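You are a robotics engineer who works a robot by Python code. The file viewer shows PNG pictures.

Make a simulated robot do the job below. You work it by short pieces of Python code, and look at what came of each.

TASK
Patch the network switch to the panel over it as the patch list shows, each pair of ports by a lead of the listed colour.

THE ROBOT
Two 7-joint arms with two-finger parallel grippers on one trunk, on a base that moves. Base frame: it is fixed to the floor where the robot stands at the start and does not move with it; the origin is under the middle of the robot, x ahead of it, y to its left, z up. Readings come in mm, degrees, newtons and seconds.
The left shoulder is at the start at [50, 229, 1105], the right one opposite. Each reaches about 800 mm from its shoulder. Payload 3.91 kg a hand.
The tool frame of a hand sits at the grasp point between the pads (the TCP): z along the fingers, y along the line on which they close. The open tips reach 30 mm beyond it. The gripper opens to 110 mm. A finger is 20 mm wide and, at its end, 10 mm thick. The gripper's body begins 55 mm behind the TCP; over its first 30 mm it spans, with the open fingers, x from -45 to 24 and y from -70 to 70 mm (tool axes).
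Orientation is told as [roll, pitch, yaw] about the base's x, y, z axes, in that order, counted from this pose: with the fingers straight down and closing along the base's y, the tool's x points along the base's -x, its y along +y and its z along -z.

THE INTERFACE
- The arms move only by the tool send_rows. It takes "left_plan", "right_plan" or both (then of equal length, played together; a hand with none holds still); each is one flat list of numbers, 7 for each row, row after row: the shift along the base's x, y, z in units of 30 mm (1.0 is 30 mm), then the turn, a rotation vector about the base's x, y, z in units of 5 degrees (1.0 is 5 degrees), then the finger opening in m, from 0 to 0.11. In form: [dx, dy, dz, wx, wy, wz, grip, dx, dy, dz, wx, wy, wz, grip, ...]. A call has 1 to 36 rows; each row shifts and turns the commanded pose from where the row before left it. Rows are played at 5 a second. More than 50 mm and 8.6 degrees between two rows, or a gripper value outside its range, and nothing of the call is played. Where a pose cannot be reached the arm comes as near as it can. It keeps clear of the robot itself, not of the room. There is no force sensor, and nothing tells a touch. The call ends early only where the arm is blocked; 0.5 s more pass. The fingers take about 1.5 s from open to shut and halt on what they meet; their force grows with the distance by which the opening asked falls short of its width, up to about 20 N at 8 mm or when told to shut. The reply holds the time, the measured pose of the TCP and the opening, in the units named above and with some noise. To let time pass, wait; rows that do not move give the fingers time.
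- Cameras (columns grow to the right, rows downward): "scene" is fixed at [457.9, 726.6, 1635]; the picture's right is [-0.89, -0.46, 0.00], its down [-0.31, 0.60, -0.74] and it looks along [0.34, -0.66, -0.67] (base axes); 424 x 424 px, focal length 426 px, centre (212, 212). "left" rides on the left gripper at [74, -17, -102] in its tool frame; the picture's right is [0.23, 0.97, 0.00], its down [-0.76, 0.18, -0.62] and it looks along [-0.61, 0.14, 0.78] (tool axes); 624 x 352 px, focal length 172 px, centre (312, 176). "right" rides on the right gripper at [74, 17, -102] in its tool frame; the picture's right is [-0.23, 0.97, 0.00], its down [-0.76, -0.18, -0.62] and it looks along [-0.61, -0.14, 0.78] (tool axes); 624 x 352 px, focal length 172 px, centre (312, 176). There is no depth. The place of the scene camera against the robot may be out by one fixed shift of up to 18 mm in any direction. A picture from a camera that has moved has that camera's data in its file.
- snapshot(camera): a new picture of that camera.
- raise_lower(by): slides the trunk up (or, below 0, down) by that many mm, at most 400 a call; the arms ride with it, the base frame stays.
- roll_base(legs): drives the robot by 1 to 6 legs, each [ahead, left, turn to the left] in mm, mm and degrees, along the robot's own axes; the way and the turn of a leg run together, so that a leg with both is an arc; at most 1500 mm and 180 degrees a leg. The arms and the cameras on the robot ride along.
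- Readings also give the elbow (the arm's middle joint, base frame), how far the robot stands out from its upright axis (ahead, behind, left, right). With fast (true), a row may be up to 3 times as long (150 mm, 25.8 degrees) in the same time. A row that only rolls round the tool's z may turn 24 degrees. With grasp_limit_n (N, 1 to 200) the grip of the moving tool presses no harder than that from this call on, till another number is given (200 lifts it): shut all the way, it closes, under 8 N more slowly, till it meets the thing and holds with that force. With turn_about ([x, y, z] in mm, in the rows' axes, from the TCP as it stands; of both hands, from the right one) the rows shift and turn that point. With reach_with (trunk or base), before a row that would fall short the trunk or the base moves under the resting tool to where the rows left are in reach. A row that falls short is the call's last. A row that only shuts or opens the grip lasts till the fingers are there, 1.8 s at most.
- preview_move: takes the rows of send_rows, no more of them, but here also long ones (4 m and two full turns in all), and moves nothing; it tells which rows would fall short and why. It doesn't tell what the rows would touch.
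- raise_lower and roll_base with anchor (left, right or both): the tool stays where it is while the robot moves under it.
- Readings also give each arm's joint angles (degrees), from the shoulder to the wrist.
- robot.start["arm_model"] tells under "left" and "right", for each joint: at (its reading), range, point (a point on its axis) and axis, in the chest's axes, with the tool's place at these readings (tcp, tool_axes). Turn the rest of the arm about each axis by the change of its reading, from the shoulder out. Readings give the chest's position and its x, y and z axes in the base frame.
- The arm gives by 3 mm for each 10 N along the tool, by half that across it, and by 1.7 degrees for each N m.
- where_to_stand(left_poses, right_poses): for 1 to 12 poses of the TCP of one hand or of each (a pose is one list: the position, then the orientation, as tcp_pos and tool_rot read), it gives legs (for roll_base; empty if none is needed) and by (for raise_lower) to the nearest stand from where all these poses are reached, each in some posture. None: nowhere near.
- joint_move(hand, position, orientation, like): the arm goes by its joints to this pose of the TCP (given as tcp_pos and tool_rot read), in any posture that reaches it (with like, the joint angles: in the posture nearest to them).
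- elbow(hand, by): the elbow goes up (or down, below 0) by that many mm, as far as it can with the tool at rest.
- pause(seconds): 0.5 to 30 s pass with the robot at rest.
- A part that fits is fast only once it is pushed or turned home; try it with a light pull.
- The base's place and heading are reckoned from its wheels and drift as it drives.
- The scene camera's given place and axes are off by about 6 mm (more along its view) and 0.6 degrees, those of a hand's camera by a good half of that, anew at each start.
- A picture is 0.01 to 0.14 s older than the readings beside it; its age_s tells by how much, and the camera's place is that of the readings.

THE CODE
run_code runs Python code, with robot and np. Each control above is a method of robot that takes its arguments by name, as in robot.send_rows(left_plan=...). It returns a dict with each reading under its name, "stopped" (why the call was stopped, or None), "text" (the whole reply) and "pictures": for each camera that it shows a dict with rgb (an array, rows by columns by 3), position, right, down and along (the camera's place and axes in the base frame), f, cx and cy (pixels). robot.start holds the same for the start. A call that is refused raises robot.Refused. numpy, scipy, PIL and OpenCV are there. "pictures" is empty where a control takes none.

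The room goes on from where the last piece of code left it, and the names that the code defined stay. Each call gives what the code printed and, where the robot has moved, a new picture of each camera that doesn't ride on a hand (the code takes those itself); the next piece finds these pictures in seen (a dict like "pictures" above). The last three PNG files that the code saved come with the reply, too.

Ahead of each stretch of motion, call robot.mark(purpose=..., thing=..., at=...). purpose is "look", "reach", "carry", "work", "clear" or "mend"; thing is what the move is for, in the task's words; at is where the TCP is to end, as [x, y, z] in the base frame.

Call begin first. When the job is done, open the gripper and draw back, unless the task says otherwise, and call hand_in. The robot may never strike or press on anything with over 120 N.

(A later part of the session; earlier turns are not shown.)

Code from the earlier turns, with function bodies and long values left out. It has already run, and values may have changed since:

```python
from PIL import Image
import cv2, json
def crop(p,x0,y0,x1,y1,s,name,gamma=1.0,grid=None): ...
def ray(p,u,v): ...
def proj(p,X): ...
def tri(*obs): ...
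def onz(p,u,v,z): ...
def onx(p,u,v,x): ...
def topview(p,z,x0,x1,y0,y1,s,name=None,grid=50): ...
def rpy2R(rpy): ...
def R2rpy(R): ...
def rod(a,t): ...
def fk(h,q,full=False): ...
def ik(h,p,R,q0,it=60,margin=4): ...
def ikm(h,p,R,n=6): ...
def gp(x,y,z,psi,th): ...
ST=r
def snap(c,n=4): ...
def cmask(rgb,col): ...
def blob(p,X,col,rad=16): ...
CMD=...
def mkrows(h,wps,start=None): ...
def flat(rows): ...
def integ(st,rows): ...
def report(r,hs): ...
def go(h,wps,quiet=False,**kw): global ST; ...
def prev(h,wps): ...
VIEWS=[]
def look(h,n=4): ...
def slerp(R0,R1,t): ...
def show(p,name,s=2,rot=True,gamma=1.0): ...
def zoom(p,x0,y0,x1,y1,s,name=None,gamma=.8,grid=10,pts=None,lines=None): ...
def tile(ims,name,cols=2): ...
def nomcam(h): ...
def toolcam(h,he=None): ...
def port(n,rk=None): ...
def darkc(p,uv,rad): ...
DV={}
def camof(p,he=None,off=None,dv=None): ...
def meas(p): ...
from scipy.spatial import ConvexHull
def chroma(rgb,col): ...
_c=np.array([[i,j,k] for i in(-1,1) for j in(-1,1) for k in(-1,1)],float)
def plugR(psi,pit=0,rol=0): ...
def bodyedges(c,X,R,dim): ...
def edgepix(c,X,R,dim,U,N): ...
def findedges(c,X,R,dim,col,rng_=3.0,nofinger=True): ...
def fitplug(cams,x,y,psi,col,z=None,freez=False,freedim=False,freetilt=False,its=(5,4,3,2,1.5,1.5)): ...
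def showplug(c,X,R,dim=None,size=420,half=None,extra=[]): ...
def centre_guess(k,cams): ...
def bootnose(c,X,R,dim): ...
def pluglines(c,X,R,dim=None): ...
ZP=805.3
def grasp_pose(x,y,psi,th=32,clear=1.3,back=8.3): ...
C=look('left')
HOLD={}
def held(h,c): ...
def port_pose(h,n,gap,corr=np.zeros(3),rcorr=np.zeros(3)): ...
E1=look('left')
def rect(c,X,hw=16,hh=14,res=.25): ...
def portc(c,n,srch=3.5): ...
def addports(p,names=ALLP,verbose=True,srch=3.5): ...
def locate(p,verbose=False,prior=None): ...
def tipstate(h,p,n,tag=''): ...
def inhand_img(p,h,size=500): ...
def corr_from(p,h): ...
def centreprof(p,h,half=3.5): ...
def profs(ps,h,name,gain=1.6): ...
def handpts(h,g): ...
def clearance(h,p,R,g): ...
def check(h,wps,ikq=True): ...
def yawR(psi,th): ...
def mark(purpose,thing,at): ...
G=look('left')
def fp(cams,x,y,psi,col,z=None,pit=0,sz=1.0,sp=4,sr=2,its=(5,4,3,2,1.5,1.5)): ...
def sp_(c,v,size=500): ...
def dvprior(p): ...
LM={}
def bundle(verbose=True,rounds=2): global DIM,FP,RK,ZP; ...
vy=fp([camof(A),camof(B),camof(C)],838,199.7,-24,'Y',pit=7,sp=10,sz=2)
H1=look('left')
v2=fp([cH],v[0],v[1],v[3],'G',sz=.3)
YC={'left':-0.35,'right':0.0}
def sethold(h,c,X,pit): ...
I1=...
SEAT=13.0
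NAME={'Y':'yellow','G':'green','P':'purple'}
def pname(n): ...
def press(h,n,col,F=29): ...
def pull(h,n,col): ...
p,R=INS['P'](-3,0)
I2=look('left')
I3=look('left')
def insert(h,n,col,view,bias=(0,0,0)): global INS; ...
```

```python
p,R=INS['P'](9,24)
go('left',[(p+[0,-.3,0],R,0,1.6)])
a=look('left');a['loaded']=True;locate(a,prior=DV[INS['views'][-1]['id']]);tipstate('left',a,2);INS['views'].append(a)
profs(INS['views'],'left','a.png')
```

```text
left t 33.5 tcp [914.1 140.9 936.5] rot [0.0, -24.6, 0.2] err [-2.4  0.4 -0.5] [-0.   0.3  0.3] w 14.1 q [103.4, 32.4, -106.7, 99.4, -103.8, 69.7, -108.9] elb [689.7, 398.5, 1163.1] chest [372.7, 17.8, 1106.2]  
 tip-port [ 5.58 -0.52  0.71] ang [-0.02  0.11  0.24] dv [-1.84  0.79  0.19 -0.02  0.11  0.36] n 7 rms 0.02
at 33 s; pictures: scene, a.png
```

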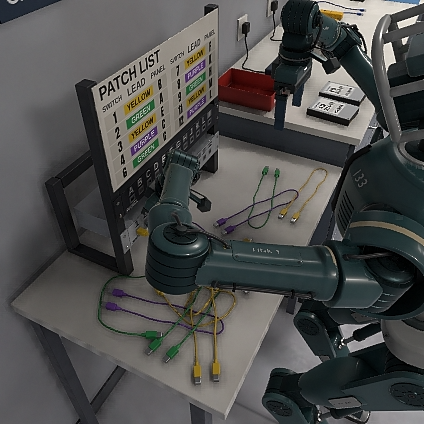

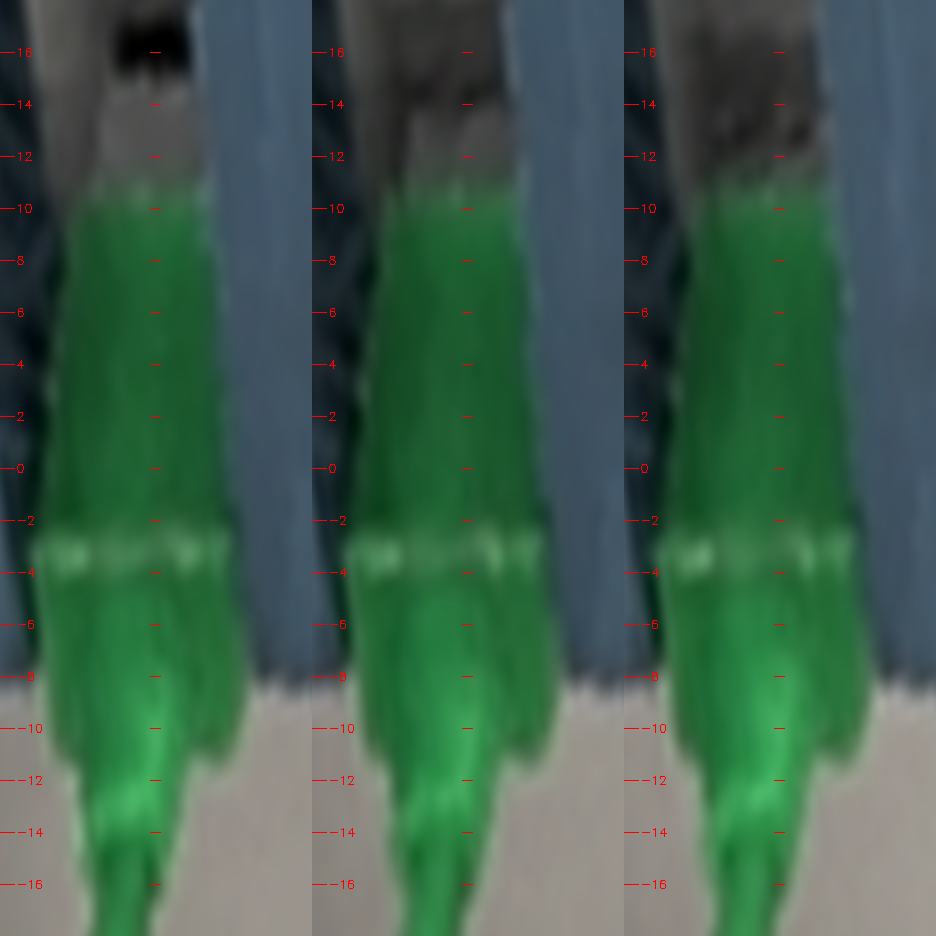

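```python
def rebase(e):
    """take the side and height at which the port guides the nose as the line to press along"""
    h,n=INS['h'],INS['n'];corr=INS['corr']-np.array([0,e[1],e[2]]);t=np.radians(HOLD[h]['th']);cxz=.15*np.sin(t)*np.cos(t)
    INS['P']=lambda depth,F:port_pose(h,n,-depth,corr+[0,0,F*cxz])
def pull(h,n,col):
    P=INS['P'];d0=INS['d0'];cxx=INS['cxx'];e=INS['home']
    mark('work',f'light pull on the {NAME[col]} plug in {pname(n)}',P(e[0]-1.5,0)[0])
    p,R=P(e[0]-.25-7*cxx,-7)
    r=go(h,[(p,R,0,4)],quiet=True)
    a=look(h);a['loaded']=True;locate(a,prior=d0+[1.3,0,-.4,0,0,0]);e2=tipstate(h,a,n,'pull');INS['views'].append(a)
    ok=e2[0]>e[0]-.7;print('HOLDS' if ok else 'CHECK: came back',round(e[0]-e2[0],2),'t',r['clock'],'w',r[h+'_grip_width']);return ok
rebase([0,-.45,.7])
press('left',2,'G',F=30)
profs(INS['views'][-4:],'left','a.png')
```

```text
home tip-port [11.56 -0.69  0.62] ang [0.09 0.68 0.12] dv [-4.88  0.8  -0.17  0.09  0.68  0.23] n 7 rms 0.04
CHECK: not home
at 35 s; pictures: scene, a.png
```

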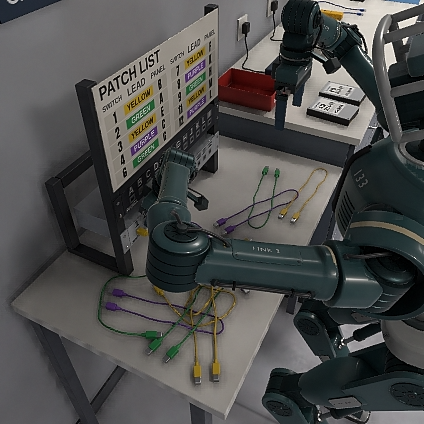

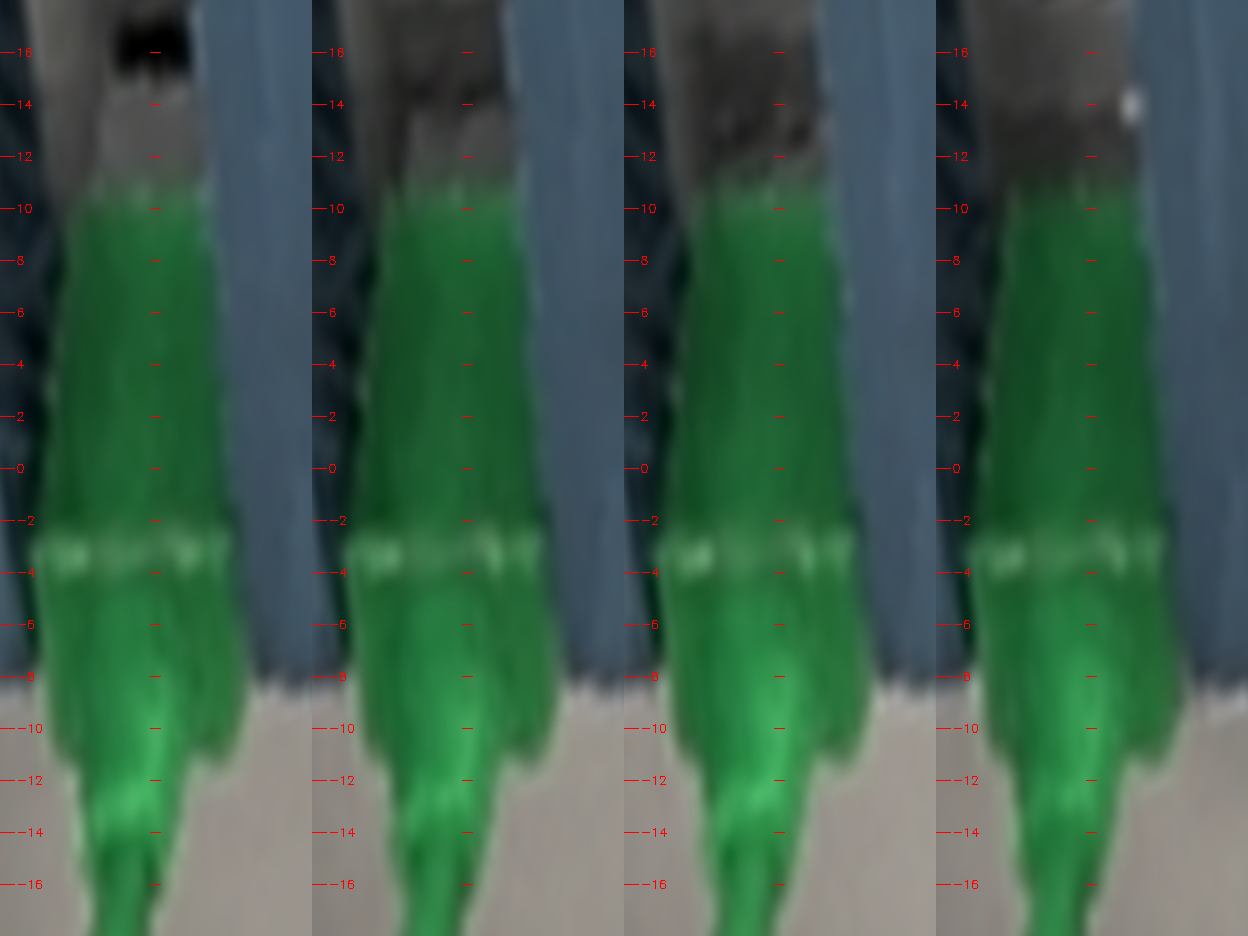

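```python
p,R=INS['P'](SEAT+30*INS['cxx']+1.1,27)
go('left',[(p,R,0,1.6)])
a=look('left');a['loaded']=True;locate(a,prior=DV[INS['views'][-1]['id']]);e=tipstate('left',a,2);INS['views'].append(a)
if e[0]-INS['home'][0]<.3:
    INS['home']=e;pull('left',2,'G')
profs(INS['views'][-3:],'left','a.png')
```

```text
left t 35.2 tcp [920.9 139.9 938.2] rot [0.2, -23.9, 0.0] err [-6.  -0.5  0.6] [0.2 1.  0.2] w 14.1 q [103.1, 31.6, -106.4, 97.0, -102.6, 69.8, -110.9] elb [692.1, 394.5, 1162.7] chest [373.1, 18.8, 1107.0]  
 tip-port [11.47 -0.66  0.7 ] ang [0.13 0.76 0.14] dv [-6.03  0.81  0.08  0.13  0.76  0.25] n 7 rms 0.04
pull tip-port [11.38 -0.62  0.84] ang [-0.04  0.17  0.07] dv [ 3.    0.96 -2.11 -0.04  0.17  0.19] n 7 rms 0.02
HOLDS 0.09 t 36.0 w 14.1
at 36 s; pictures: scene, a.png
```

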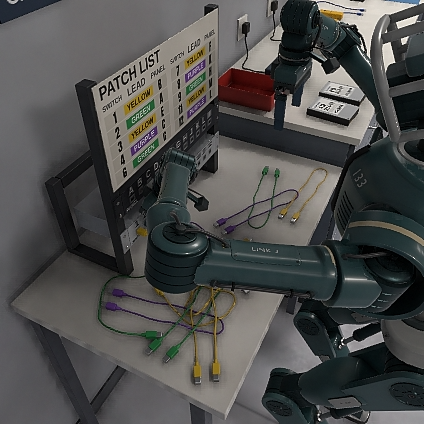

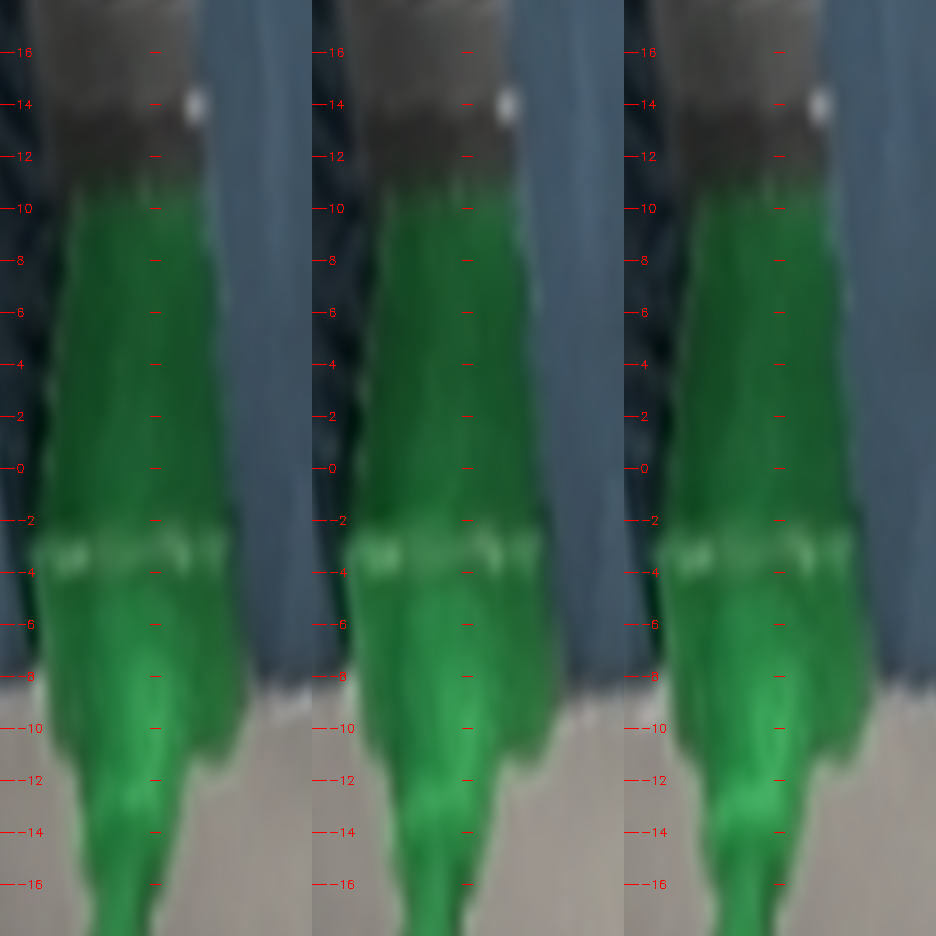

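```python
YC['left']=0.3
def release(h,n,col,nxt,g=0.026,back=40):
    p0,R0_,_=CMD[h];return [(None,None,g),(p0-R0_[:,2]*back+[-6,0,0],R0_,g,20)]+nxt
W=release('left',2,'G',[([800,215,1010],yawR(35,22),0.028)])
mark('clear','green plug in switch port 2',W[-1][0])
go('left',W)
J=look('left');locate(J,prior=.6*dvprior(J));Rv=look('right');DV[Rv['id']]=DV[1].copy()
S=snap('scene',4)
show(J,'a.png');topview(camof(Rv),805,570,1050,-150,470,2,'b.png');crop(S,60,210,280,400,6,'c.png',gamma=.85);
```

```text
left t 38.6 tcp [ 800.7  216.3 1007. ] rot [-0.2, -21.8, 35.1] err [ 0.7  1.3 -3. ] [-0.3  0.1  0. ] w 28.4 q [116.7, 45.4, -104.6, 120.9, -92.5, 91.4, -72.0] elb [633.3, 457.6, 1203.5] chest [375.3, 18.5, 1103.8]
at 39 s; pictures: scene, a.png, b.png, c.png
```

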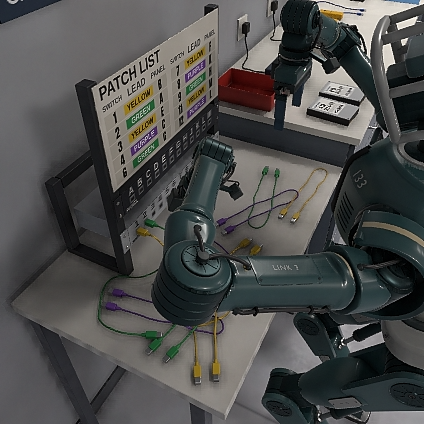

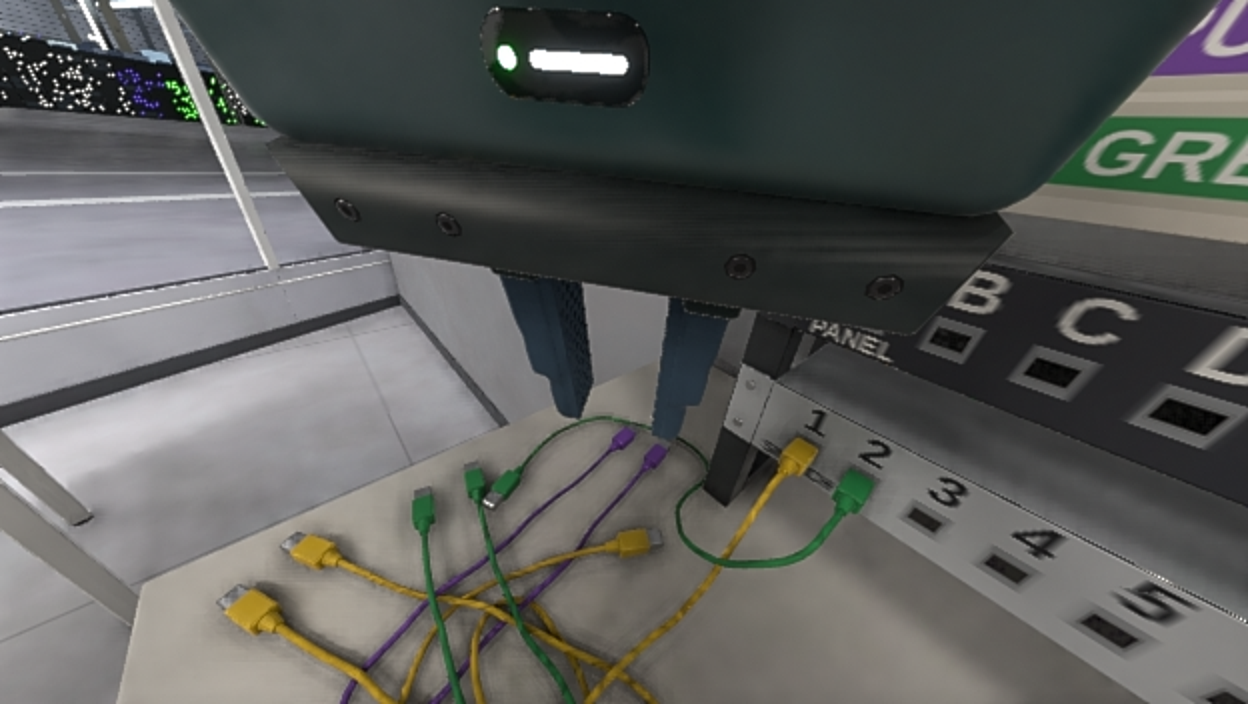

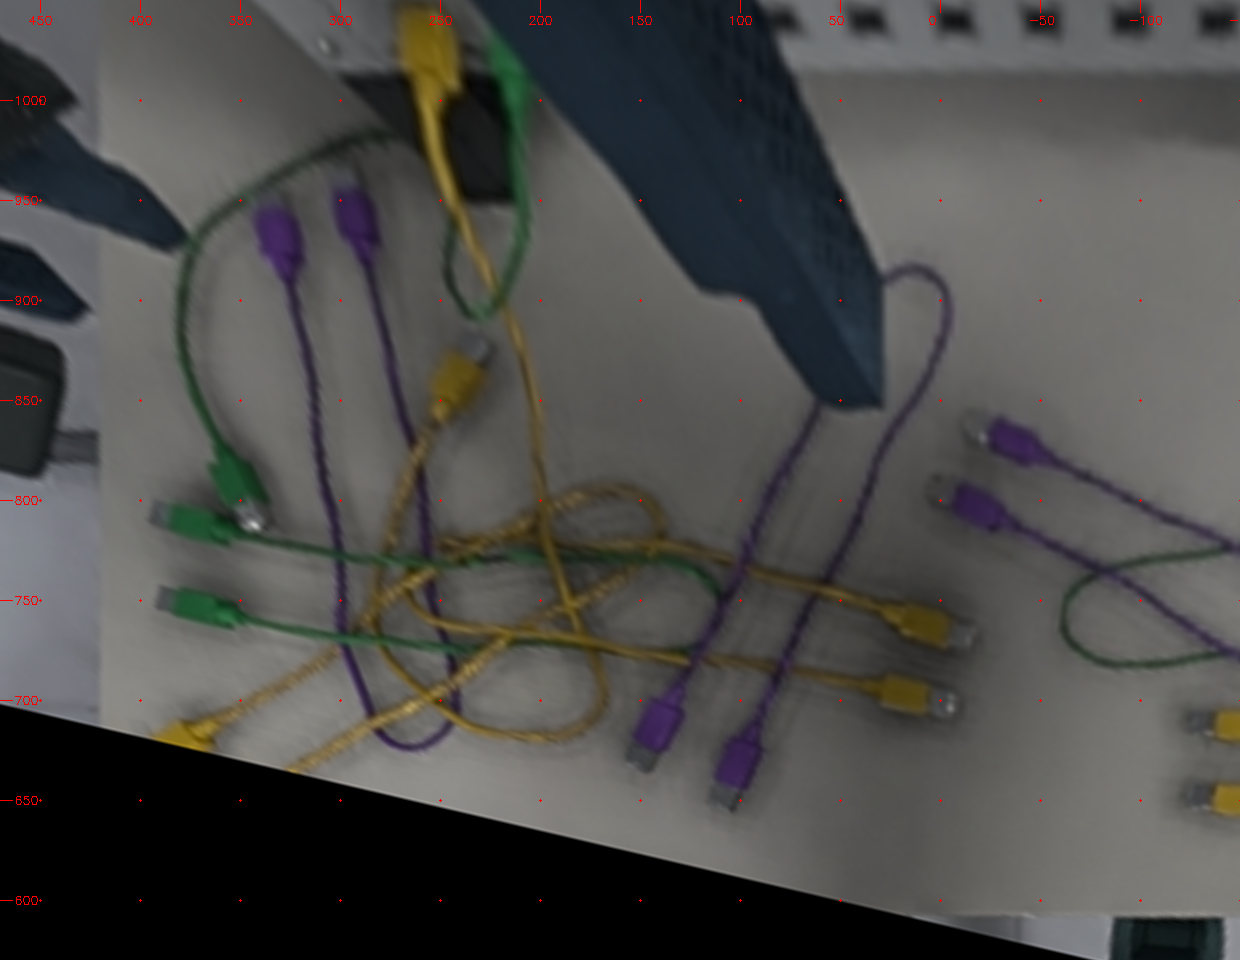

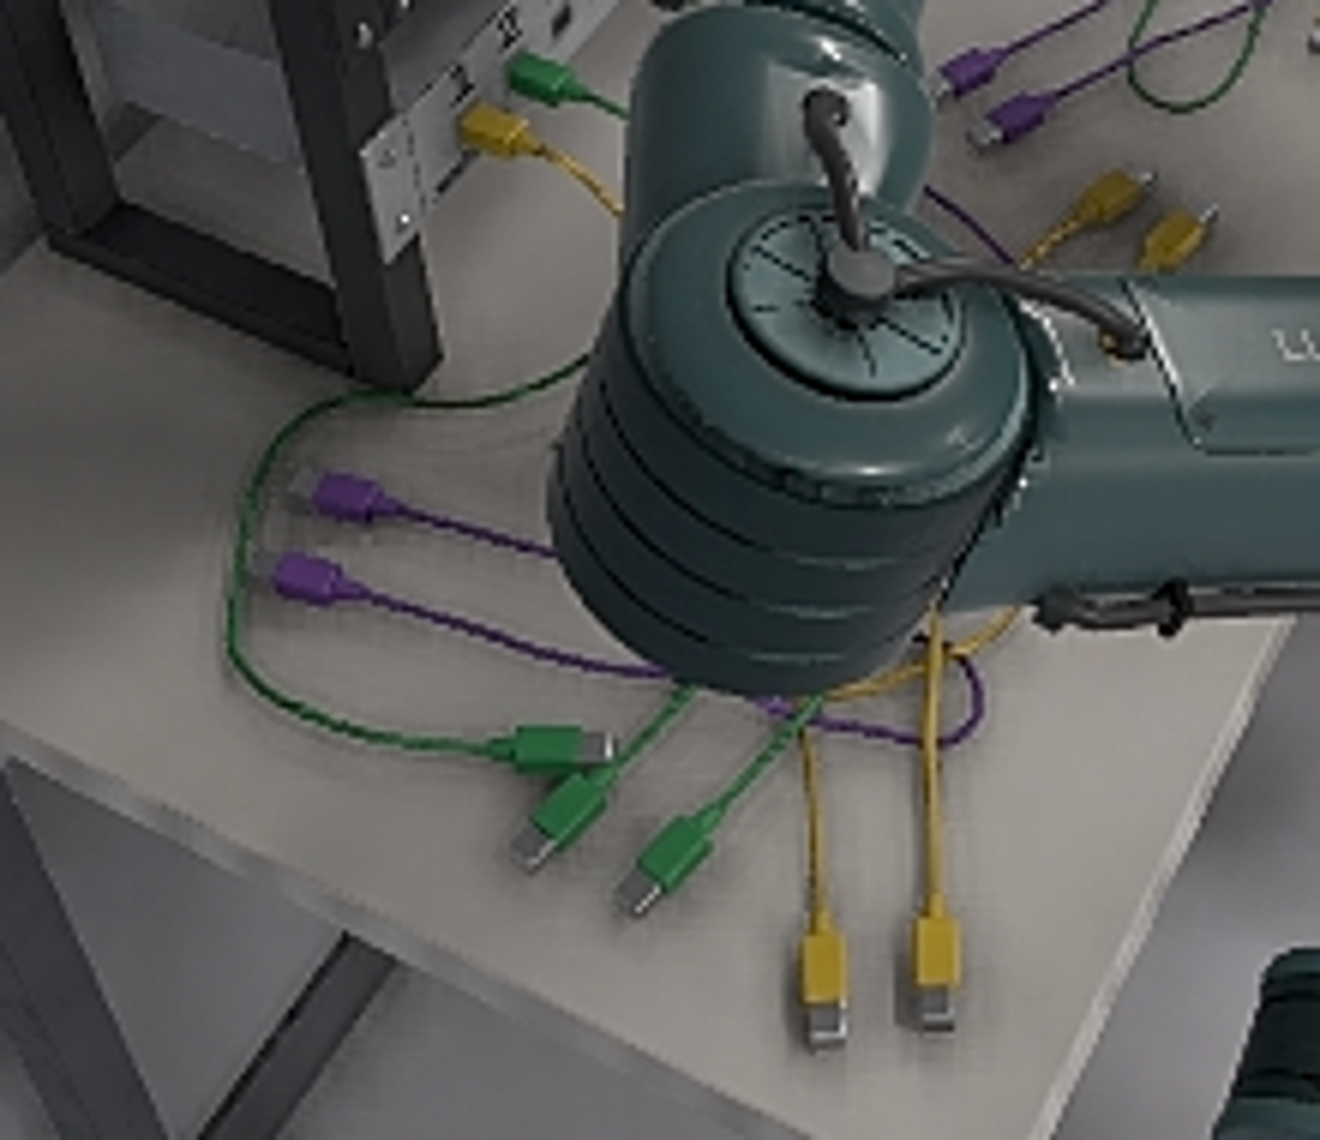

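```python
c0=camof(VIEWS[0]);cR=camof(Rv)
v=fp([c0],685,141,157,'P',sz=.3);vb=fp([c0],665,100,160,'P',sz=.3)
pg,Rg=grasp_pose(v[0],v[1],v[3],th=32,clear=1.2)
W=[([775,160,975],yawR(95,26),0.028),(pg-Rg[:,2]*75,Rg,0.028),(pg-Rg[:,2]*70,Rg,0.028,3)]
check('left',W+[(pg,Rg,0.028)])
```

```text
plug [686.7 140.2 806.3 149.2  -0.2  -1.5] n 22 rms 0.1
plug [667.8  99.9 806.2 157.    0.    2.5] n 24 rms 0.14
19 rows; min clear rack(all,body) table(tips,body) bench: [ 58.  58.   2.  58. 466.] at [14 14 18 18 14]
every row is in reach
at 39 s; pictures: scene
```

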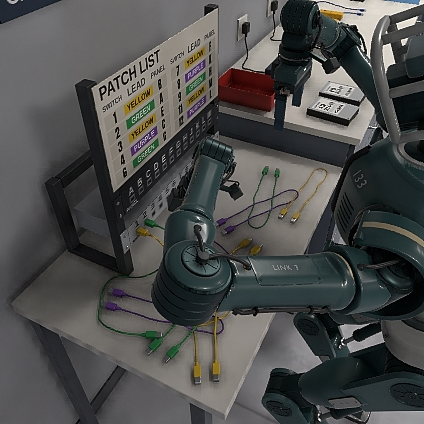

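```python
def flook(h):
    p=look(h);DV[p['id']]=.7*dvprior(p);return p
def approach(h,v,col,thing,via,th=32,so=70,g=0.028):
    pg,Rg=grasp_pose(v[0],v[1],v[3],th=th,clear=1.2)
    mark('reach',thing,pg)
    r=go(h,via+[(pg-Rg[:,2]*(so+8),Rg,g),(pg-Rg[:,2]*so,Rg,g,4.1)])
    a=flook(h);c=camof(a);w=fp([c],v[0],v[1],v[3],col,sz=.4,its=(7,6,5,4,3,2,1.5,1.5))
    global PK;PK=dict(h=h,col=col,th=th,v=w,pre=a,g=g)
    sp_(c,w,600).save('a.png');show(a,'b.png');return w
v=approach('left',v,'P','purple lead, plug for switch port 8',W[:1])
```

```text
left t 42.3 tcp [734.7 114.1 890.4] rot [-0.3, -31.8, 149.5] err [ 2.2  1.2 -1.6] [ 0.1 -0.3  0.1] w 28.4 q [101.3, 17.9, -114.2, 95.5, -59.7, 93.1, 39.5] elb [720.3, 327.2, 1162.2] chest [375.3, 19.0, 1107.0]  
plug [686.6 140.  806.4 150.6   0.6  -1.1] n 36 rms 0.16
at 42 s; pictures: scene, a.png, b.png
```

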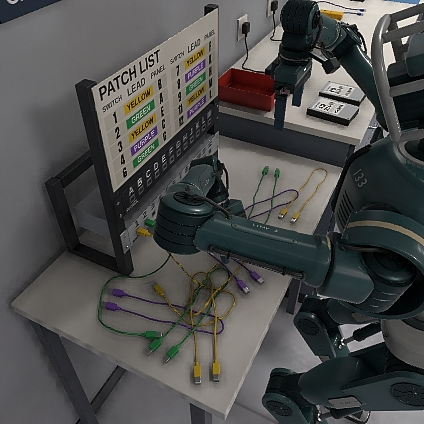

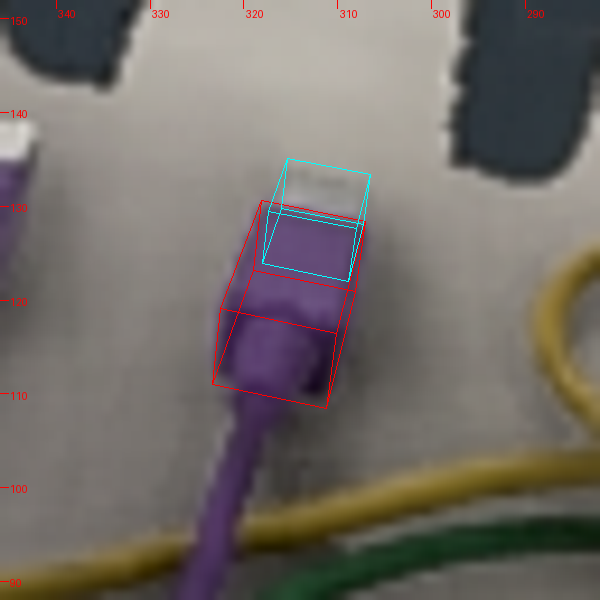

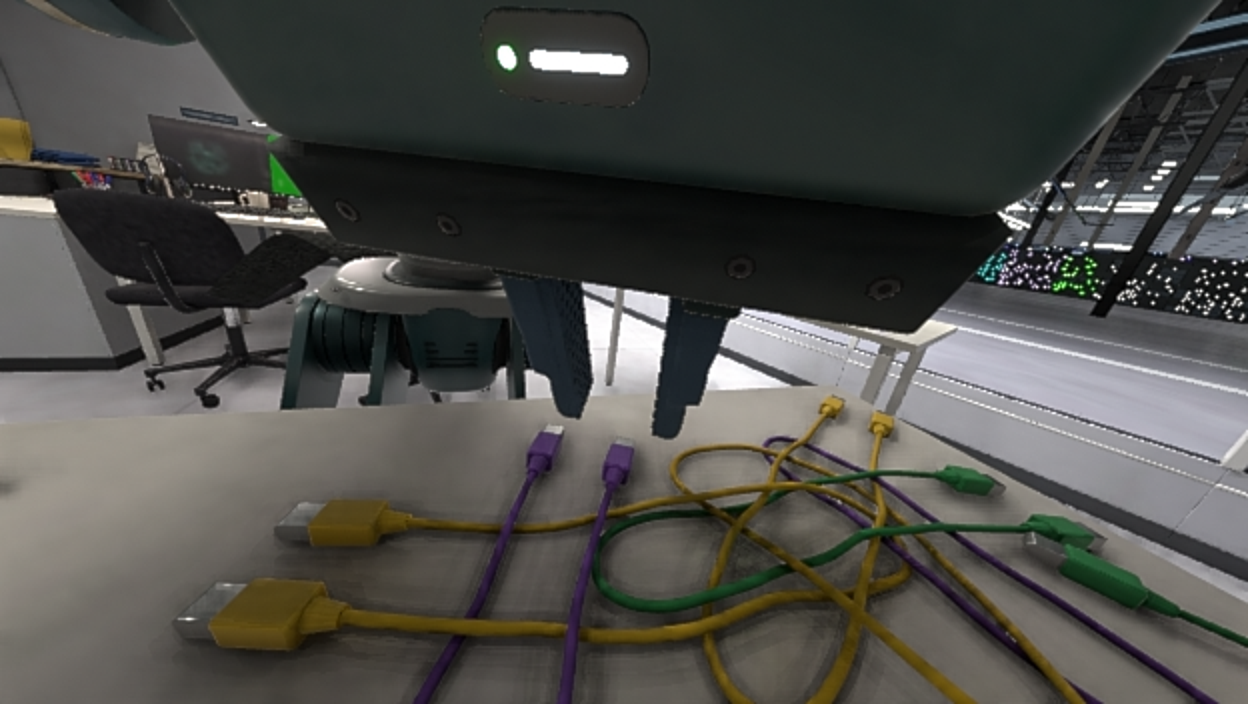

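```python
from scipy.optimize import minimize
SH=dict(L=23.,W=14.,H=11.,r=1.2,bl=10.,r0=4.7,r1=3.2,nl=12.5,nw=11.7,nh=8.2,ch=2.,cr=1.9)
def sdf(P,S):
    q=np.abs(P)-(np.array([S['L'],S['W'],S['H']])/2-S['r']);body=np.linalg.norm(np.maximum(q,0),axis=-1)+np.minimum(q.max(-1),0)-S['r']
    x=P[...,0];rho=np.hypot(P[...,1],P[...,2]);t=(-x-S['L']/2)
    boot=np.maximum(np.maximum((rho-(S['r0']+(S['r1']-S['r0'])*t/S['bl']))*.98,t-S['bl']),-t-1)
    cab=np.maximum(np.maximum(rho-S['cr'],t-S['bl']-25),-t)
    u=x-S['L']/2-S['nl'];ay=np.abs(P[...,1])-S['nw']/2;az=np.abs(P[...,2])-S['nh']/2
    nose=np.maximum.reduce([u,ay,az,(u+az+S['ch'])*.707,(u+ay+S['ch']*.5)*.707,-x])
    return np.stack([body,boot,cab,nose],-1)
def window(c,X,R,S=None,pad=2.2,ss=2):
    S=S or SH;L=S['L']/2
    Q=np.r_[_c*[L,S['W']/2,S['H']/2],_c*[S['nl']/2,S['nw']/2,S['nh']/2]+[L+S['nl']/2,0,0],_c*[1,3.2,3.2]+[-L-S['bl']-2.5,0,0]]
    P=proj(c,X+Q@R.T);hull=P[ConvexHull(P).vertices];x0,y0=np.maximum(np.floor(P.min(0)-pad-3),0).astype(int);x1,y1=np.minimum(np.ceil(P.max(0)+pad+3),[624,352]).astype(int)
    m=np.array([[cv2.pointPolygonTest(hull.astype(np.float32),(u+.5,v+.5),True)>-pad for u in range(x0,x1)] for v in range(y0,y1)])
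    img=c['rgb'][y0:y1,x0:x1].astype(np.float32)
    blue=(img[...,2]-img[...,0]>6)&(img[...,1]>img[...,0])&(img[...,2]>=img[...,1]);m&=cv2.dilate(blue.astype(np.uint8),np.ones((3,3)))==0
    vv,uu=np.mgrid[y0*ss:y1*ss,x0*ss:x1*ss];uu=(uu+.5)/ss;vv=(vv+.5)/ss
    D=c['along']+((uu-312)/c['f'])[...,None]*c['right']+((vv-176)/c['f'])[...,None]*c['down'];nrm=np.linalg.norm(D,axis=-1);D=D/nrm[...,None]
    gy,gx=np.mgrid[y0:y1,x0:x1];gx=(gx-gx.mean())/gx.std();gy=(gy-gy.mean())/gy.std()
    return dict(c=c,m=m,img=img,D=D,ss=ss,poly=np.stack([gx*0+1,gx,gy,gx*gx,gx*gy,gy*gy],-1),box=(x0,y0,x1,y1))
def render(w,X,R,S=None):
    S=S or SH;c=w['c'];o=R.T@(c['position']-X);D=w['D']@R;sh=D.shape[:2];D=D.reshape(-1,3);dist=np.linalg.norm(o)
    t=np.full(len(D),dist-48.);dm=np.full(len(D),9e9);tm=t.copy();act=np.arange(len(D))
    for i in range(40):
        d=sdf(o+D[act]*t[act,None],S).min(-1);b=d<dm[act];dm[act[b]]=d[b];tm[act[b]]=t[act[b]];t[act]+=np.maximum(d,.12)
        act=act[(d>.01)&(t[act]<dist+36)]
        if not len(act):break
    px=dist/c['f']/w['ss'];al=np.clip(1-dm/px,0,1);k=al>0;P=o+D[k]*tm[k,None];ds=sdf(P,S);mat=ds.argmin(-1)
    e=.35;N=np.stack([sdf(P+e*a,S).min(-1)-sdf(P-e*a,S).min(-1) for a in np.eye(3)],-1);N/=np.linalg.norm(N,axis=1,keepdims=True)+1e-9
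    x,y,z=N.T;one=x*0+1;col=(mat<3)*1.;ns=(mat==3)*1.
    F=np.stack([col,col*x,col*y,col*z,col*x*x,col*y*y,col*x*z,col*y*z,col*x*y,(mat==1)*1.,(mat==2)*1.,(mat==0)*P[:,0]/12,(mat==0)*P[:,2]/6,ns,ns*x,ns*y,ns*z,one],-1)*al[k,None]
    A=np.zeros((len(D),F.shape[1]),np.float32);A[k]=F;A=A.reshape(*sh,-1);s=w['ss']
    A=A.reshape(sh[0]//s,s,sh[1]//s,s,-1).mean((1,3))
    A=np.stack([cv2.GaussianBlur(A[...,i],(0,0),.45) for i in range(A.shape[-1])],-1)
    return np.concatenate([A[...,:-1],(1-A[...,-1:])*w['poly']],-1)
def photo(w,X,R,S=None,full=False):
    A=render(w,X,R,S);a=A[w['m']].astype(float);b=w['img'][w['m']].astype(float)
    T=np.array([[.33,.33,.33],[.7,0,-.7],[-.4,.8,-.4]]).T*[1,1.6,1.6];b=b@T
    co=np.linalg.solve(a.T@a+.02*np.eye(a.shape[1]),a.T@b)
    if full: return (A@co)@np.linalg.inv(T)
    return (a@co-b).ravel()/(b[:,0].mean()*.06)
def pfit(cams,v,sz=.5,sp=10,sr=2.,S=None,verbose=True,free=None):
    v0=np.array(v,float);v=v0.copy()
    for rep in range(2):
        ws=[window(c,v[:3],plugR(*v[3:]),S) for c in cams]
        def res(v):
            t=np.radians(v[4]);zc=ZP+11*abs(np.sin(t))+11*max(0,np.sin(t)-.11)
            return np.concatenate([photo(w,v[:3],plugR(*v[3:]),S)*.25 for w in ws]+[[(v[2]-zc)/sz,v[4]/sp,v[5]/sr]])
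        st=np.array([.25,.25,.25,1,1,1.5])
        for it in range(3):
            r=res(v);J=np.stack([(res(v+st*e)-res(v-st*e))/2 for e in np.eye(6)],1);wt=1/np.sqrt(1+(r/.5)**2);wt[-3:]=1
            d=-np.linalg.solve((J*wt[:,None]).T@J+1e-3*np.eye(6),(J*wt[:,None]).T@r);v=v+np.clip(d*1.2,-4,4)*st
            if np.abs(d).max()<.15:break
    if verbose: print('pfit',v.round(2),'rms',round(float(np.sqrt((r[:-3]**2).mean())*4),2))
    return v
def pshow(c,v,S=None,hgt=420):
    w=window(c,v[:3],plugR(*v[3:]),S);m=photo(w,v[:3],plugR(*v[3:]),S,True)*w['m'][...,None]
    im=np.hstack([m,w['img']])[::-1,::-1];im=(255*(np.clip(im,0,255)/255)**.7).astype(np.uint8);s=hgt/im.shape[0]
    return Image.fromarray(cv2.resize(im,None,fx=s,fy=s,interpolation=cv2.INTER_CUBIC))
import time;t0=time.time()
cH=camof(H1);cG=camof(G);cC=camof(C)
tests=[(cH,v2),(cC,vy),(cG,LM['P1b']['v']),(camof(PK['pre']),PK['v'])]
fits=[pfit([c],w) for c,w in tests];print(time.time()-t0)
tile([pshow(c,w) for (c,_),w in zip(tests,fits)],'a.png')
```

```text
pfit [844.69 383.22 806.65 183.28  -0.78  -0.69] rms 1.88
pfit [838.67 200.03 807.75 -24.65   7.85  -1.16] rms 1.83
pfit [939.39 290.9  805.43   9.49   3.35   5.34] rms 1.63
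pfit [686.29 140.21 806.79 150.54   3.41  -0.37] rms 0.87
14.592169284820557
at 42 s; pictures: a.png
```

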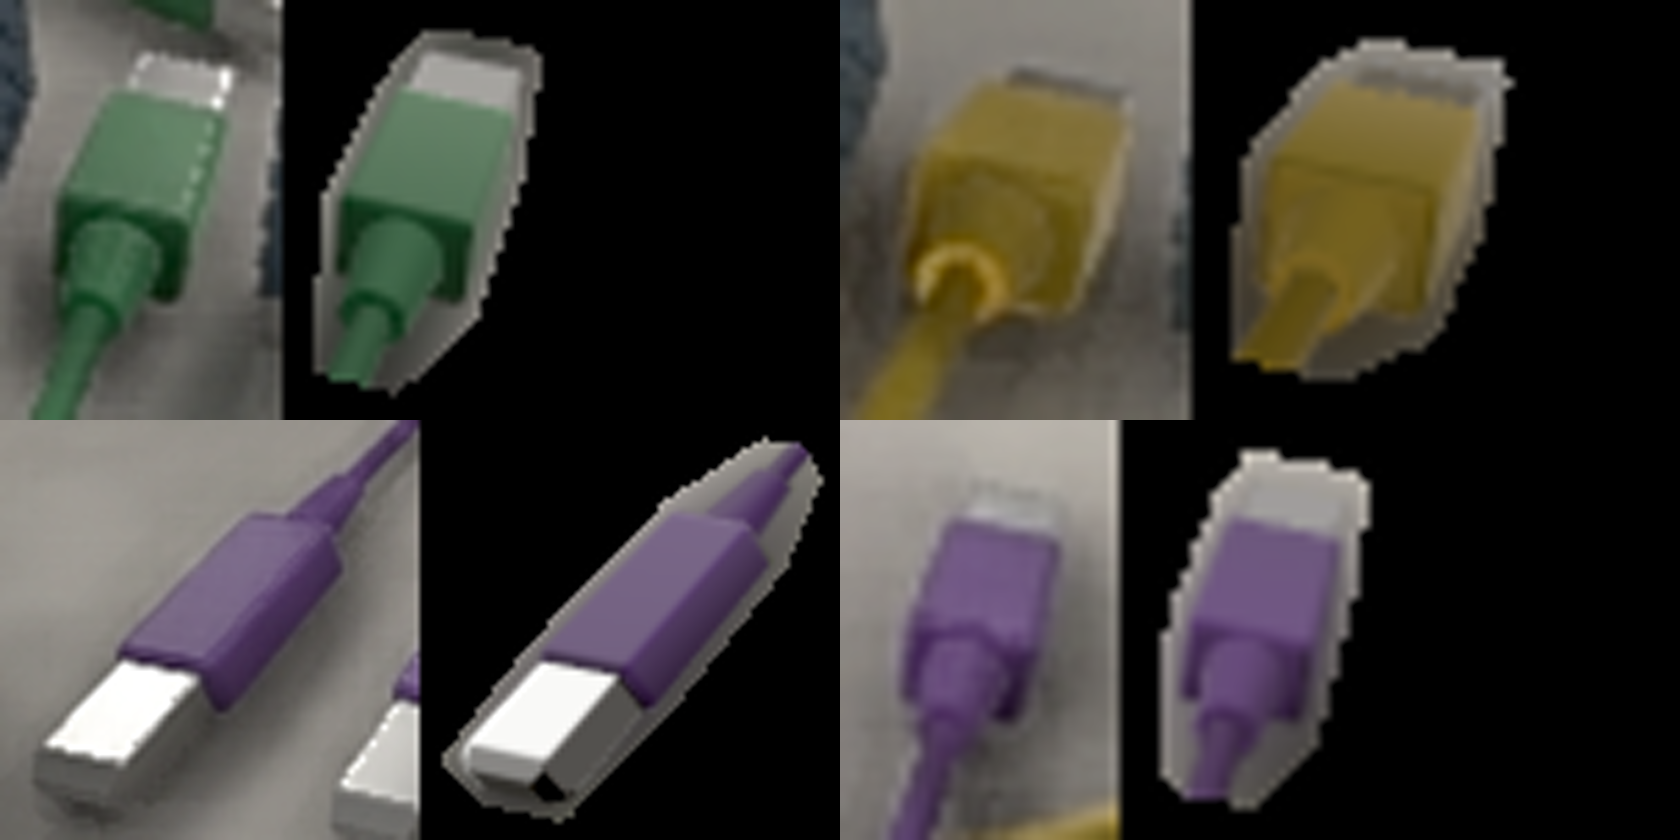

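```python
cP=camof(PK['pre']);cE=camof(E1)
y3a=fp([cP],737,6,-110,'Y');y3b=fp([cP],700,17,-100,'Y')
sets=[(cH,v2*[1,1,1,1,0,0],0),(cG,LM['G1a']['v'],0),(cG,LM['P1a']['v'],0),(cG,LM['P1b']['v'],0),(cC,LM['G1b']['v'],0),(cC,LM['P3b']['v'],0),(cP,y3a,1),(cP,y3b,1),(cC,fits[1],1)]
keys=['L','H','r','bl','r0','r1','nl','nw','nh','ch','cr'];PS=np.array([s[1] for s in sets],float);PS[:,5]=0
for i,s in enumerate(sets):
    if not s[2]:PS[i,4]=0
S=dict(SH);t0=time.time()
for it in range(5):
    ws=[window(s[0],p[:3],plugR(*p[3:]),S) for s,p in zip(sets,PS)];ns=len(keys);n=ns+5*len(sets);Hs=np.eye(n)*.02;gs=np.zeros(n);tot=[]
    st=np.array([.25,.25,.25,1,1,0])
    for i,(w,p,s) in enumerate(zip(ws,PS,sets)):
        def f(p,S):
            t=np.radians(p[4]);zc=ZP+11*abs(np.sin(t))+11*max(0,np.sin(t)-.11)
            return np.r_[photo(w,p[:3],plugR(*p[3:]),S)*.25,(p[2]-zc)/.7,p[4]/(8 if s[2] else .05)]
        r=f(p,S);J=np.zeros((len(r),n))
        for j,k in enumerate(keys): J[:,j]=(f(p,{**S,k:S[k]+.2})-f(p,{**S,k:S[k]-.2}))/2
        for j in range(5): e=np.eye(6)[j]*st;J[:,ns+5*i+j]=(f(p+e,S)-f(p-e,S))/2
        wt=1/np.sqrt(1+(r/.5)**2);wt[-2:]=1;Hs+=(J*wt[:,None]).T@J;gs+=(J*wt[:,None]).T@r;tot.append(np.sqrt((r**2).mean())*4)
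    d=np.clip(-np.linalg.solve(Hs,gs)*1.2,-4,4)
    for j,k in enumerate(keys):S[k]+=d[j]*.2
    PS[:,:5]+=d[ns:].reshape(-1,5)*st[:5]
    print(np.round(tot,2),{k:round(S[k],2) for k in keys},round(time.time()-t0))
print(PS.round(1));SH=S
tile([pshow(s[0],p,hgt=260) for s,p in zip([sets[i] for i in(0,3,6,8)],PS[[0,3,6,8]])],'a.png')
```

```text
plug [ 739.7    8.3  810.9 -109.7    4.6    0.7] n 91 rms 0.14
plug [ 703.4   17.1  808.  -101.5   -2.    -0.2] n 70 rms 0.08
[1.91 1.49 1.61 2.35 2.56 2.24 1.71 1.34 1.83] {'L': np.float64(23.05), 'H': np.float64(11.13), 'r': np.float64(1.42), 'bl': np.float64(10.02), 'r0': np.float64(4.62), 'r1': np.float64(2.9), 'nl': np.float64(12.38), 'nw': np.float64(11.49), 'nh': np.float64(8.0), 'ch': np.float64(1.9), 'cr': np.float64(1.76)} 20
[1.87 1.42 1.31 2.01 2.47 2.16 1.66 1.3  1.81] {'L': np.float64(23.1), 'H': np.float64(11.25), 'r': np.float64(1.6), 'bl': np.float64(10.08), 'r0': np.float64(4.57), 'r1': np.float64(2.75), 'nl': np.float64(12.32), 'nw': np.float64(11.26), 'nh': np.float64(7.81), 'ch': np.float64(1.83), 'cr': np.float64(1.68)} 39
[1.87 1.43 1.17 1.76 2.36 2.09 1.64 1.29 1.81] {'L': np.float64(23.11), 'H': np.float64(11.29), 'r': np.float64(1.69), 'bl': np.float64(10.05), 'r0': np.float64(4.53), 'r1': np.float64(2.7), 'nl': np.float64(12.27), 'nw': np.float64(11.17), 'nh': np.float64(7.63), 'ch': np.float64(1.75), 'cr': np.float64(1.62)} 59
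[1.87 1.41 1.15 1.65 2.31 2.04 1.62 1.29 1.81] {'L': np.float64(23.18), 'H': np.float64(11.35), 'r': np.float64(1.76), 'bl': np.float64(10.0), 'r0': np.float64(4.51), 'r1': np.float64(2.67), 'nl': np.float64(12.21), 'nw': np.float64(11.13), 'nh': np.float64(7.48), 'ch': np.float64(1.65), 'cr': np.float64(1.61)} 79
[1.87 1.4  1.16 1.59 2.29 1.99 1.61 1.29 1.83] {'L': np.float64(23.24), 'H': np.float64(11.41), 'r': np.float64(1.83), 'bl': np.float64(9.95), 'r0': np.float64(4.51), 'r1': np.float64(2.66), 'nl': np.float64(12.14), 'nw': np.float64(11.11), 'nh': np.float64(7.37), 'ch': np.float64(1.56), 'cr': np.float64(1.61)} 99
[[ 844.7  383.   806.6  184.    -0.     0. ]
 [ 843.7  382.3  806.   184.4    0.     0. ]
 [ 930.9  330.1  807.4   10.4    0.     0. ]
 [ 939.5  289.7  804.5   11.2    0.     0. ]
 [ 847.2  344.9  805.7  182.8    0.     0. ]
 [ 796.1  -20.5  805.8   65.9    0.     0. ]
 [ 739.4    8.2  810.5 -109.     3.     0. ]
 [ 703.3   16.9  807.9 -100.3   -2.7    0. ]
 [ 838.6  200.   807.8  -24.7    7.8    0. ]]
at 42 s; pictures: none, as the robot has not moved
```

```python
TIP=23.75;SEAT=12.1;ZT=800.7
def descend(th=None,close=True,clear=1.3):
    h=PK['h'];th=th or PK['th'];c=camof(PK['pre']);v=pfit([c],PK['v'],sz=.4)
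    pg,Rg=grasp_pose(v[0],v[1],v[3],th=th,clear=clear);pg=pg-DV[PK['pre']['id']][:3]
    g=PK['g'];r=go(h,[(pg-Rg[:,2]*14,Rg,g,28),(pg-Rg[:,2]*3,Rg,g,11),(pg,Rg,g,3)])
    a=flook(h);c2=camof(a);w=fp([c2],v[0],v[1],v[3],PK['col'],pit=v[4],sz=.5);w[4]=v[4];w=pfit([c2],w,sz=.7)
    PK.update(at=a,v2=w,v1=v);sethold(h,c2,w[:3],w[4]);dy=(w[3]-R2rpy(c2['tR'])[2]+180)%360-180
    ok=abs(HOLD[h]['y'])<3 and abs(dy)<7 and not r['stopped'];print('yaw off',round(dy,1),'ok',ok)
    tile([pshow(c,v,hgt=330),pshow(c2,w,hgt=330)],'a.png')
    if ok and close: return shut()
    return False
def shut():
    h=PK['h'];go(h,[(None,None,0.0)],quiet=True);PK['shut']=flook(h);w=ST[h+'_grip_width'];print('width',w);return 13<w<15.3
ok=descend()
def carry(h,n,col,via,corr=np.zeros(3),gap=5.5,lift=28,dry=False):
    pp,Rp=port_pose(h,n,gap,corr);p0,R0_,_=CMD[h]
    W=[(p0+[0,0,lift],R0_,0,14)]+via+[(pp+[-32,0,5],Rp,0,36),(pp+[-8,0,0],Rp,0,13),(pp,Rp,0,4),(pp,Rp,0)]
    if dry: check(h,W);return
    mark('carry',f'{NAME[col]} lead to {pname(n)}',port_pose(h,n,-SEAT)[0])
    r=go(h,W);a=look(h);locate(a,prior=.7*dvprior(a));e=tipstate(h,a,n,'pre');PK['port']=a
    profs([PK['at'],PK['shut'],a],h,'b.png');show(a,'c.png');return a
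th=HOLD['left']['th']
via=[([720,110,900],yawR(125,th),0),([790,10,965],yawR(45,th),0)]
carry('left',8,'P',via,dry=True)
```

```text
pfit [686.39 140.17 806.89 150.5    3.64   0.05] rms 0.86
left t 43.6 tcp [700.6 130.8 832.7] rot [-0.2, -31.9, 151.0] err [ 1.6  0.  -1.6] [ 0.1 -0.2  0.4] w 28.4 q [96.2, 20.8, -118.4, 102.1, -65.6, 85.3, 43.9] elb [721.1, 338.5, 1131.5] chest [375.2, 19.0, 1107.0]  
plug [690.  138.9 809.4 149.8   3.1  -2. ] n 47 rms 0.27
pfit [689.36 139.08 809.08 150.27   4.9    0.04] rms 1.12
hold [ 1.55 -1.59 27.11] th 36.8
yaw off -0.5 ok True
width 14.0
27 rows; min clear rack(all,body) table(tips,body) bench: [ 19.  41.  18.  74. 323.] at [25 25  0  0 23]
left hand would fall short: row 13, 14, 15, 16 (row 13: the arm would meet the other arm; short by 10.0 mm and 6.0 degrees; another posture of the arm reaches the last pose; with reach_with the robot looks for a place from which the rows are in reach)
at 44 s; pictures: scene, a.png
```

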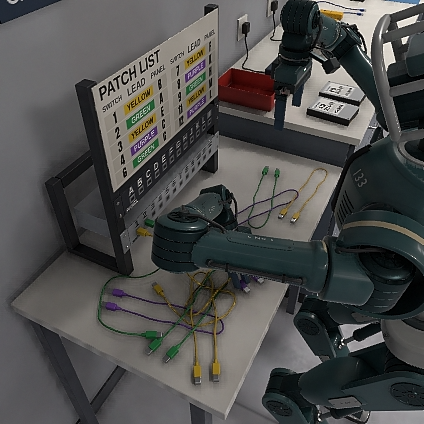

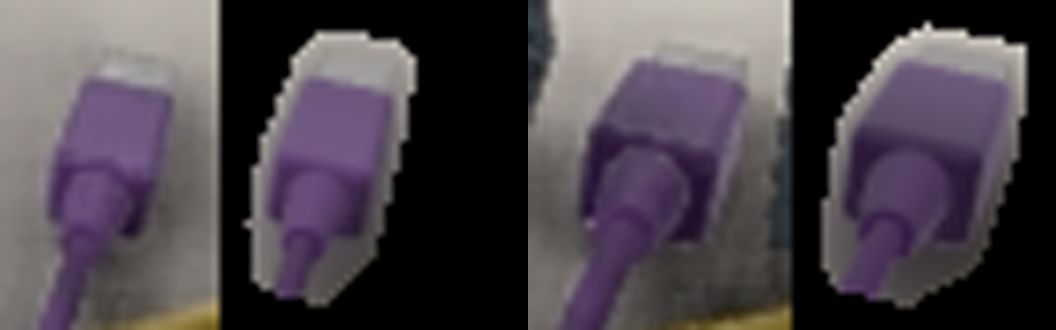

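```python
HOLD['left']['X']=HOLD['left']['X']+np.array([-.47,0,.88])*1.3
def plan2(wl,wr):
    rl,_=mkrows('left',wl);rr,_=mkrows('right',wr);n=max(len(rl),len(rr))
    rl+= [[0]*6+[rl[-1][6] if rl else CMD['left'][2]]]*(n-len(rl));rr+=[[0]*6+[rr[-1][6] if rr else CMD['right'][2]]]*(n-len(rr))
    return rl,rr
def go2(wl,wr,dry=False):
    global ST
    rl,rr=plan2(wl,wr)
    if dry: print(len(rl),robot.preview_move(left_plan=flat(rl[:36]),right_plan=flat(rr[:36]))['text']);return
    for i in range(0,len(rl),36):
        r=robot.send_rows(left_plan=flat(rl[i:i+36]),right_plan=flat(rr[i:i+36]));ST=r
        CMD['left']=integ(CMD['left'],rl[i:i+36]);CMD['right']=integ(CMD['right'],rr[i:i+36])
        if r['stopped']: print(r['text']);break
    report(r,['left','right']);return r
def carry(h,n,col,via,corr=np.zeros(3),gap=5.5,lift=28,dry=False,other=None):
    pp,Rp=port_pose(h,n,gap,corr);p0,R0_,_=CMD[h]
    W=[(p0+[0,0,lift],R0_,0,14)]+via+[(pp+[-32,0,5],Rp,0,36),(pp+[-8,0,0],Rp,0,13),(pp,Rp,0,4),(pp,Rp,0)]
    if dry:
        if other: go2(*((W,other) if h=='left' else (other,W)),dry=True)
        else: check(h,W)
        return
    mark('carry',f'{NAME[col]} lead to {pname(n)}',port_pose(h,n,-SEAT)[0])
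    r=go2(*((W,other) if h=='left' else (other,W))) if other else go(h,W)
    a=look(h);locate(a,prior=.7*dvprior(a));e=tipstate(h,a,n,'pre');PK['port']=a
    profs([PK['at'],PK['shut'],a],h,'b.png');show(a,'c.png');return a
WR=[([770,-330,1040],yawR(-30,12),0.07)]
carry('left',8,'P',via,dry=True,other=WR)
```

```text
27 every row is in reach
at 44 s; pictures: scene
```

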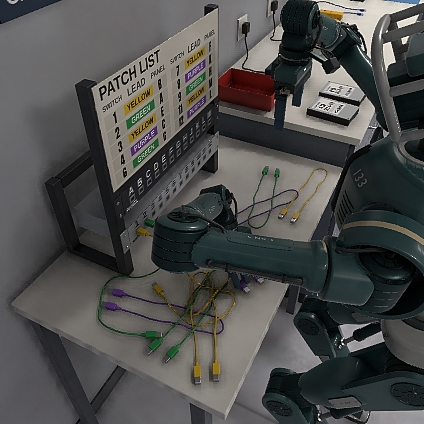

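```python
a=carry('left',8,'P',via,other=WR,corr=np.array([1.2,.6,-1.2]))
RA=flook('right');show(RA,'a.png')
```

```text
left t 49.7 tcp [899.5 -62.9 930.6] rot [0.2, -36.8, -0.1] err [ 0.4 -0.  -2.8] [0.2 0.  0.1] w 14.0 q [107.7, -3.6, -114.4, 85.2, -108.7, 66.6, -83.2] elb [722.3, 211.6, 1193.5] chest [375.3, 17.8, 1105.4]  
right t 49.7 tcp [ 769.9 -331.4 1041.8] rot [0.1, -12.0, -29.9] err [-0.1 -1.4  1.8] [ 0.1 -0.   0.1] w 69.7 q [111.9, 74.7, -90.4, 118.1, -86.6, 101.9, -107.6] elb [520.5, -505.1, 1141.6] chest [375.3, 17.8, 1105.4]  
pre tip-port [-6.13  0.56 -0.97] ang [0.07 0.27 0.02] dv [ 0.69  1.04 -1.98  0.07  0.27  0.13] n 9 rms 0.07
at 50 s; pictures: scene, b.png, c.png, a.png
```

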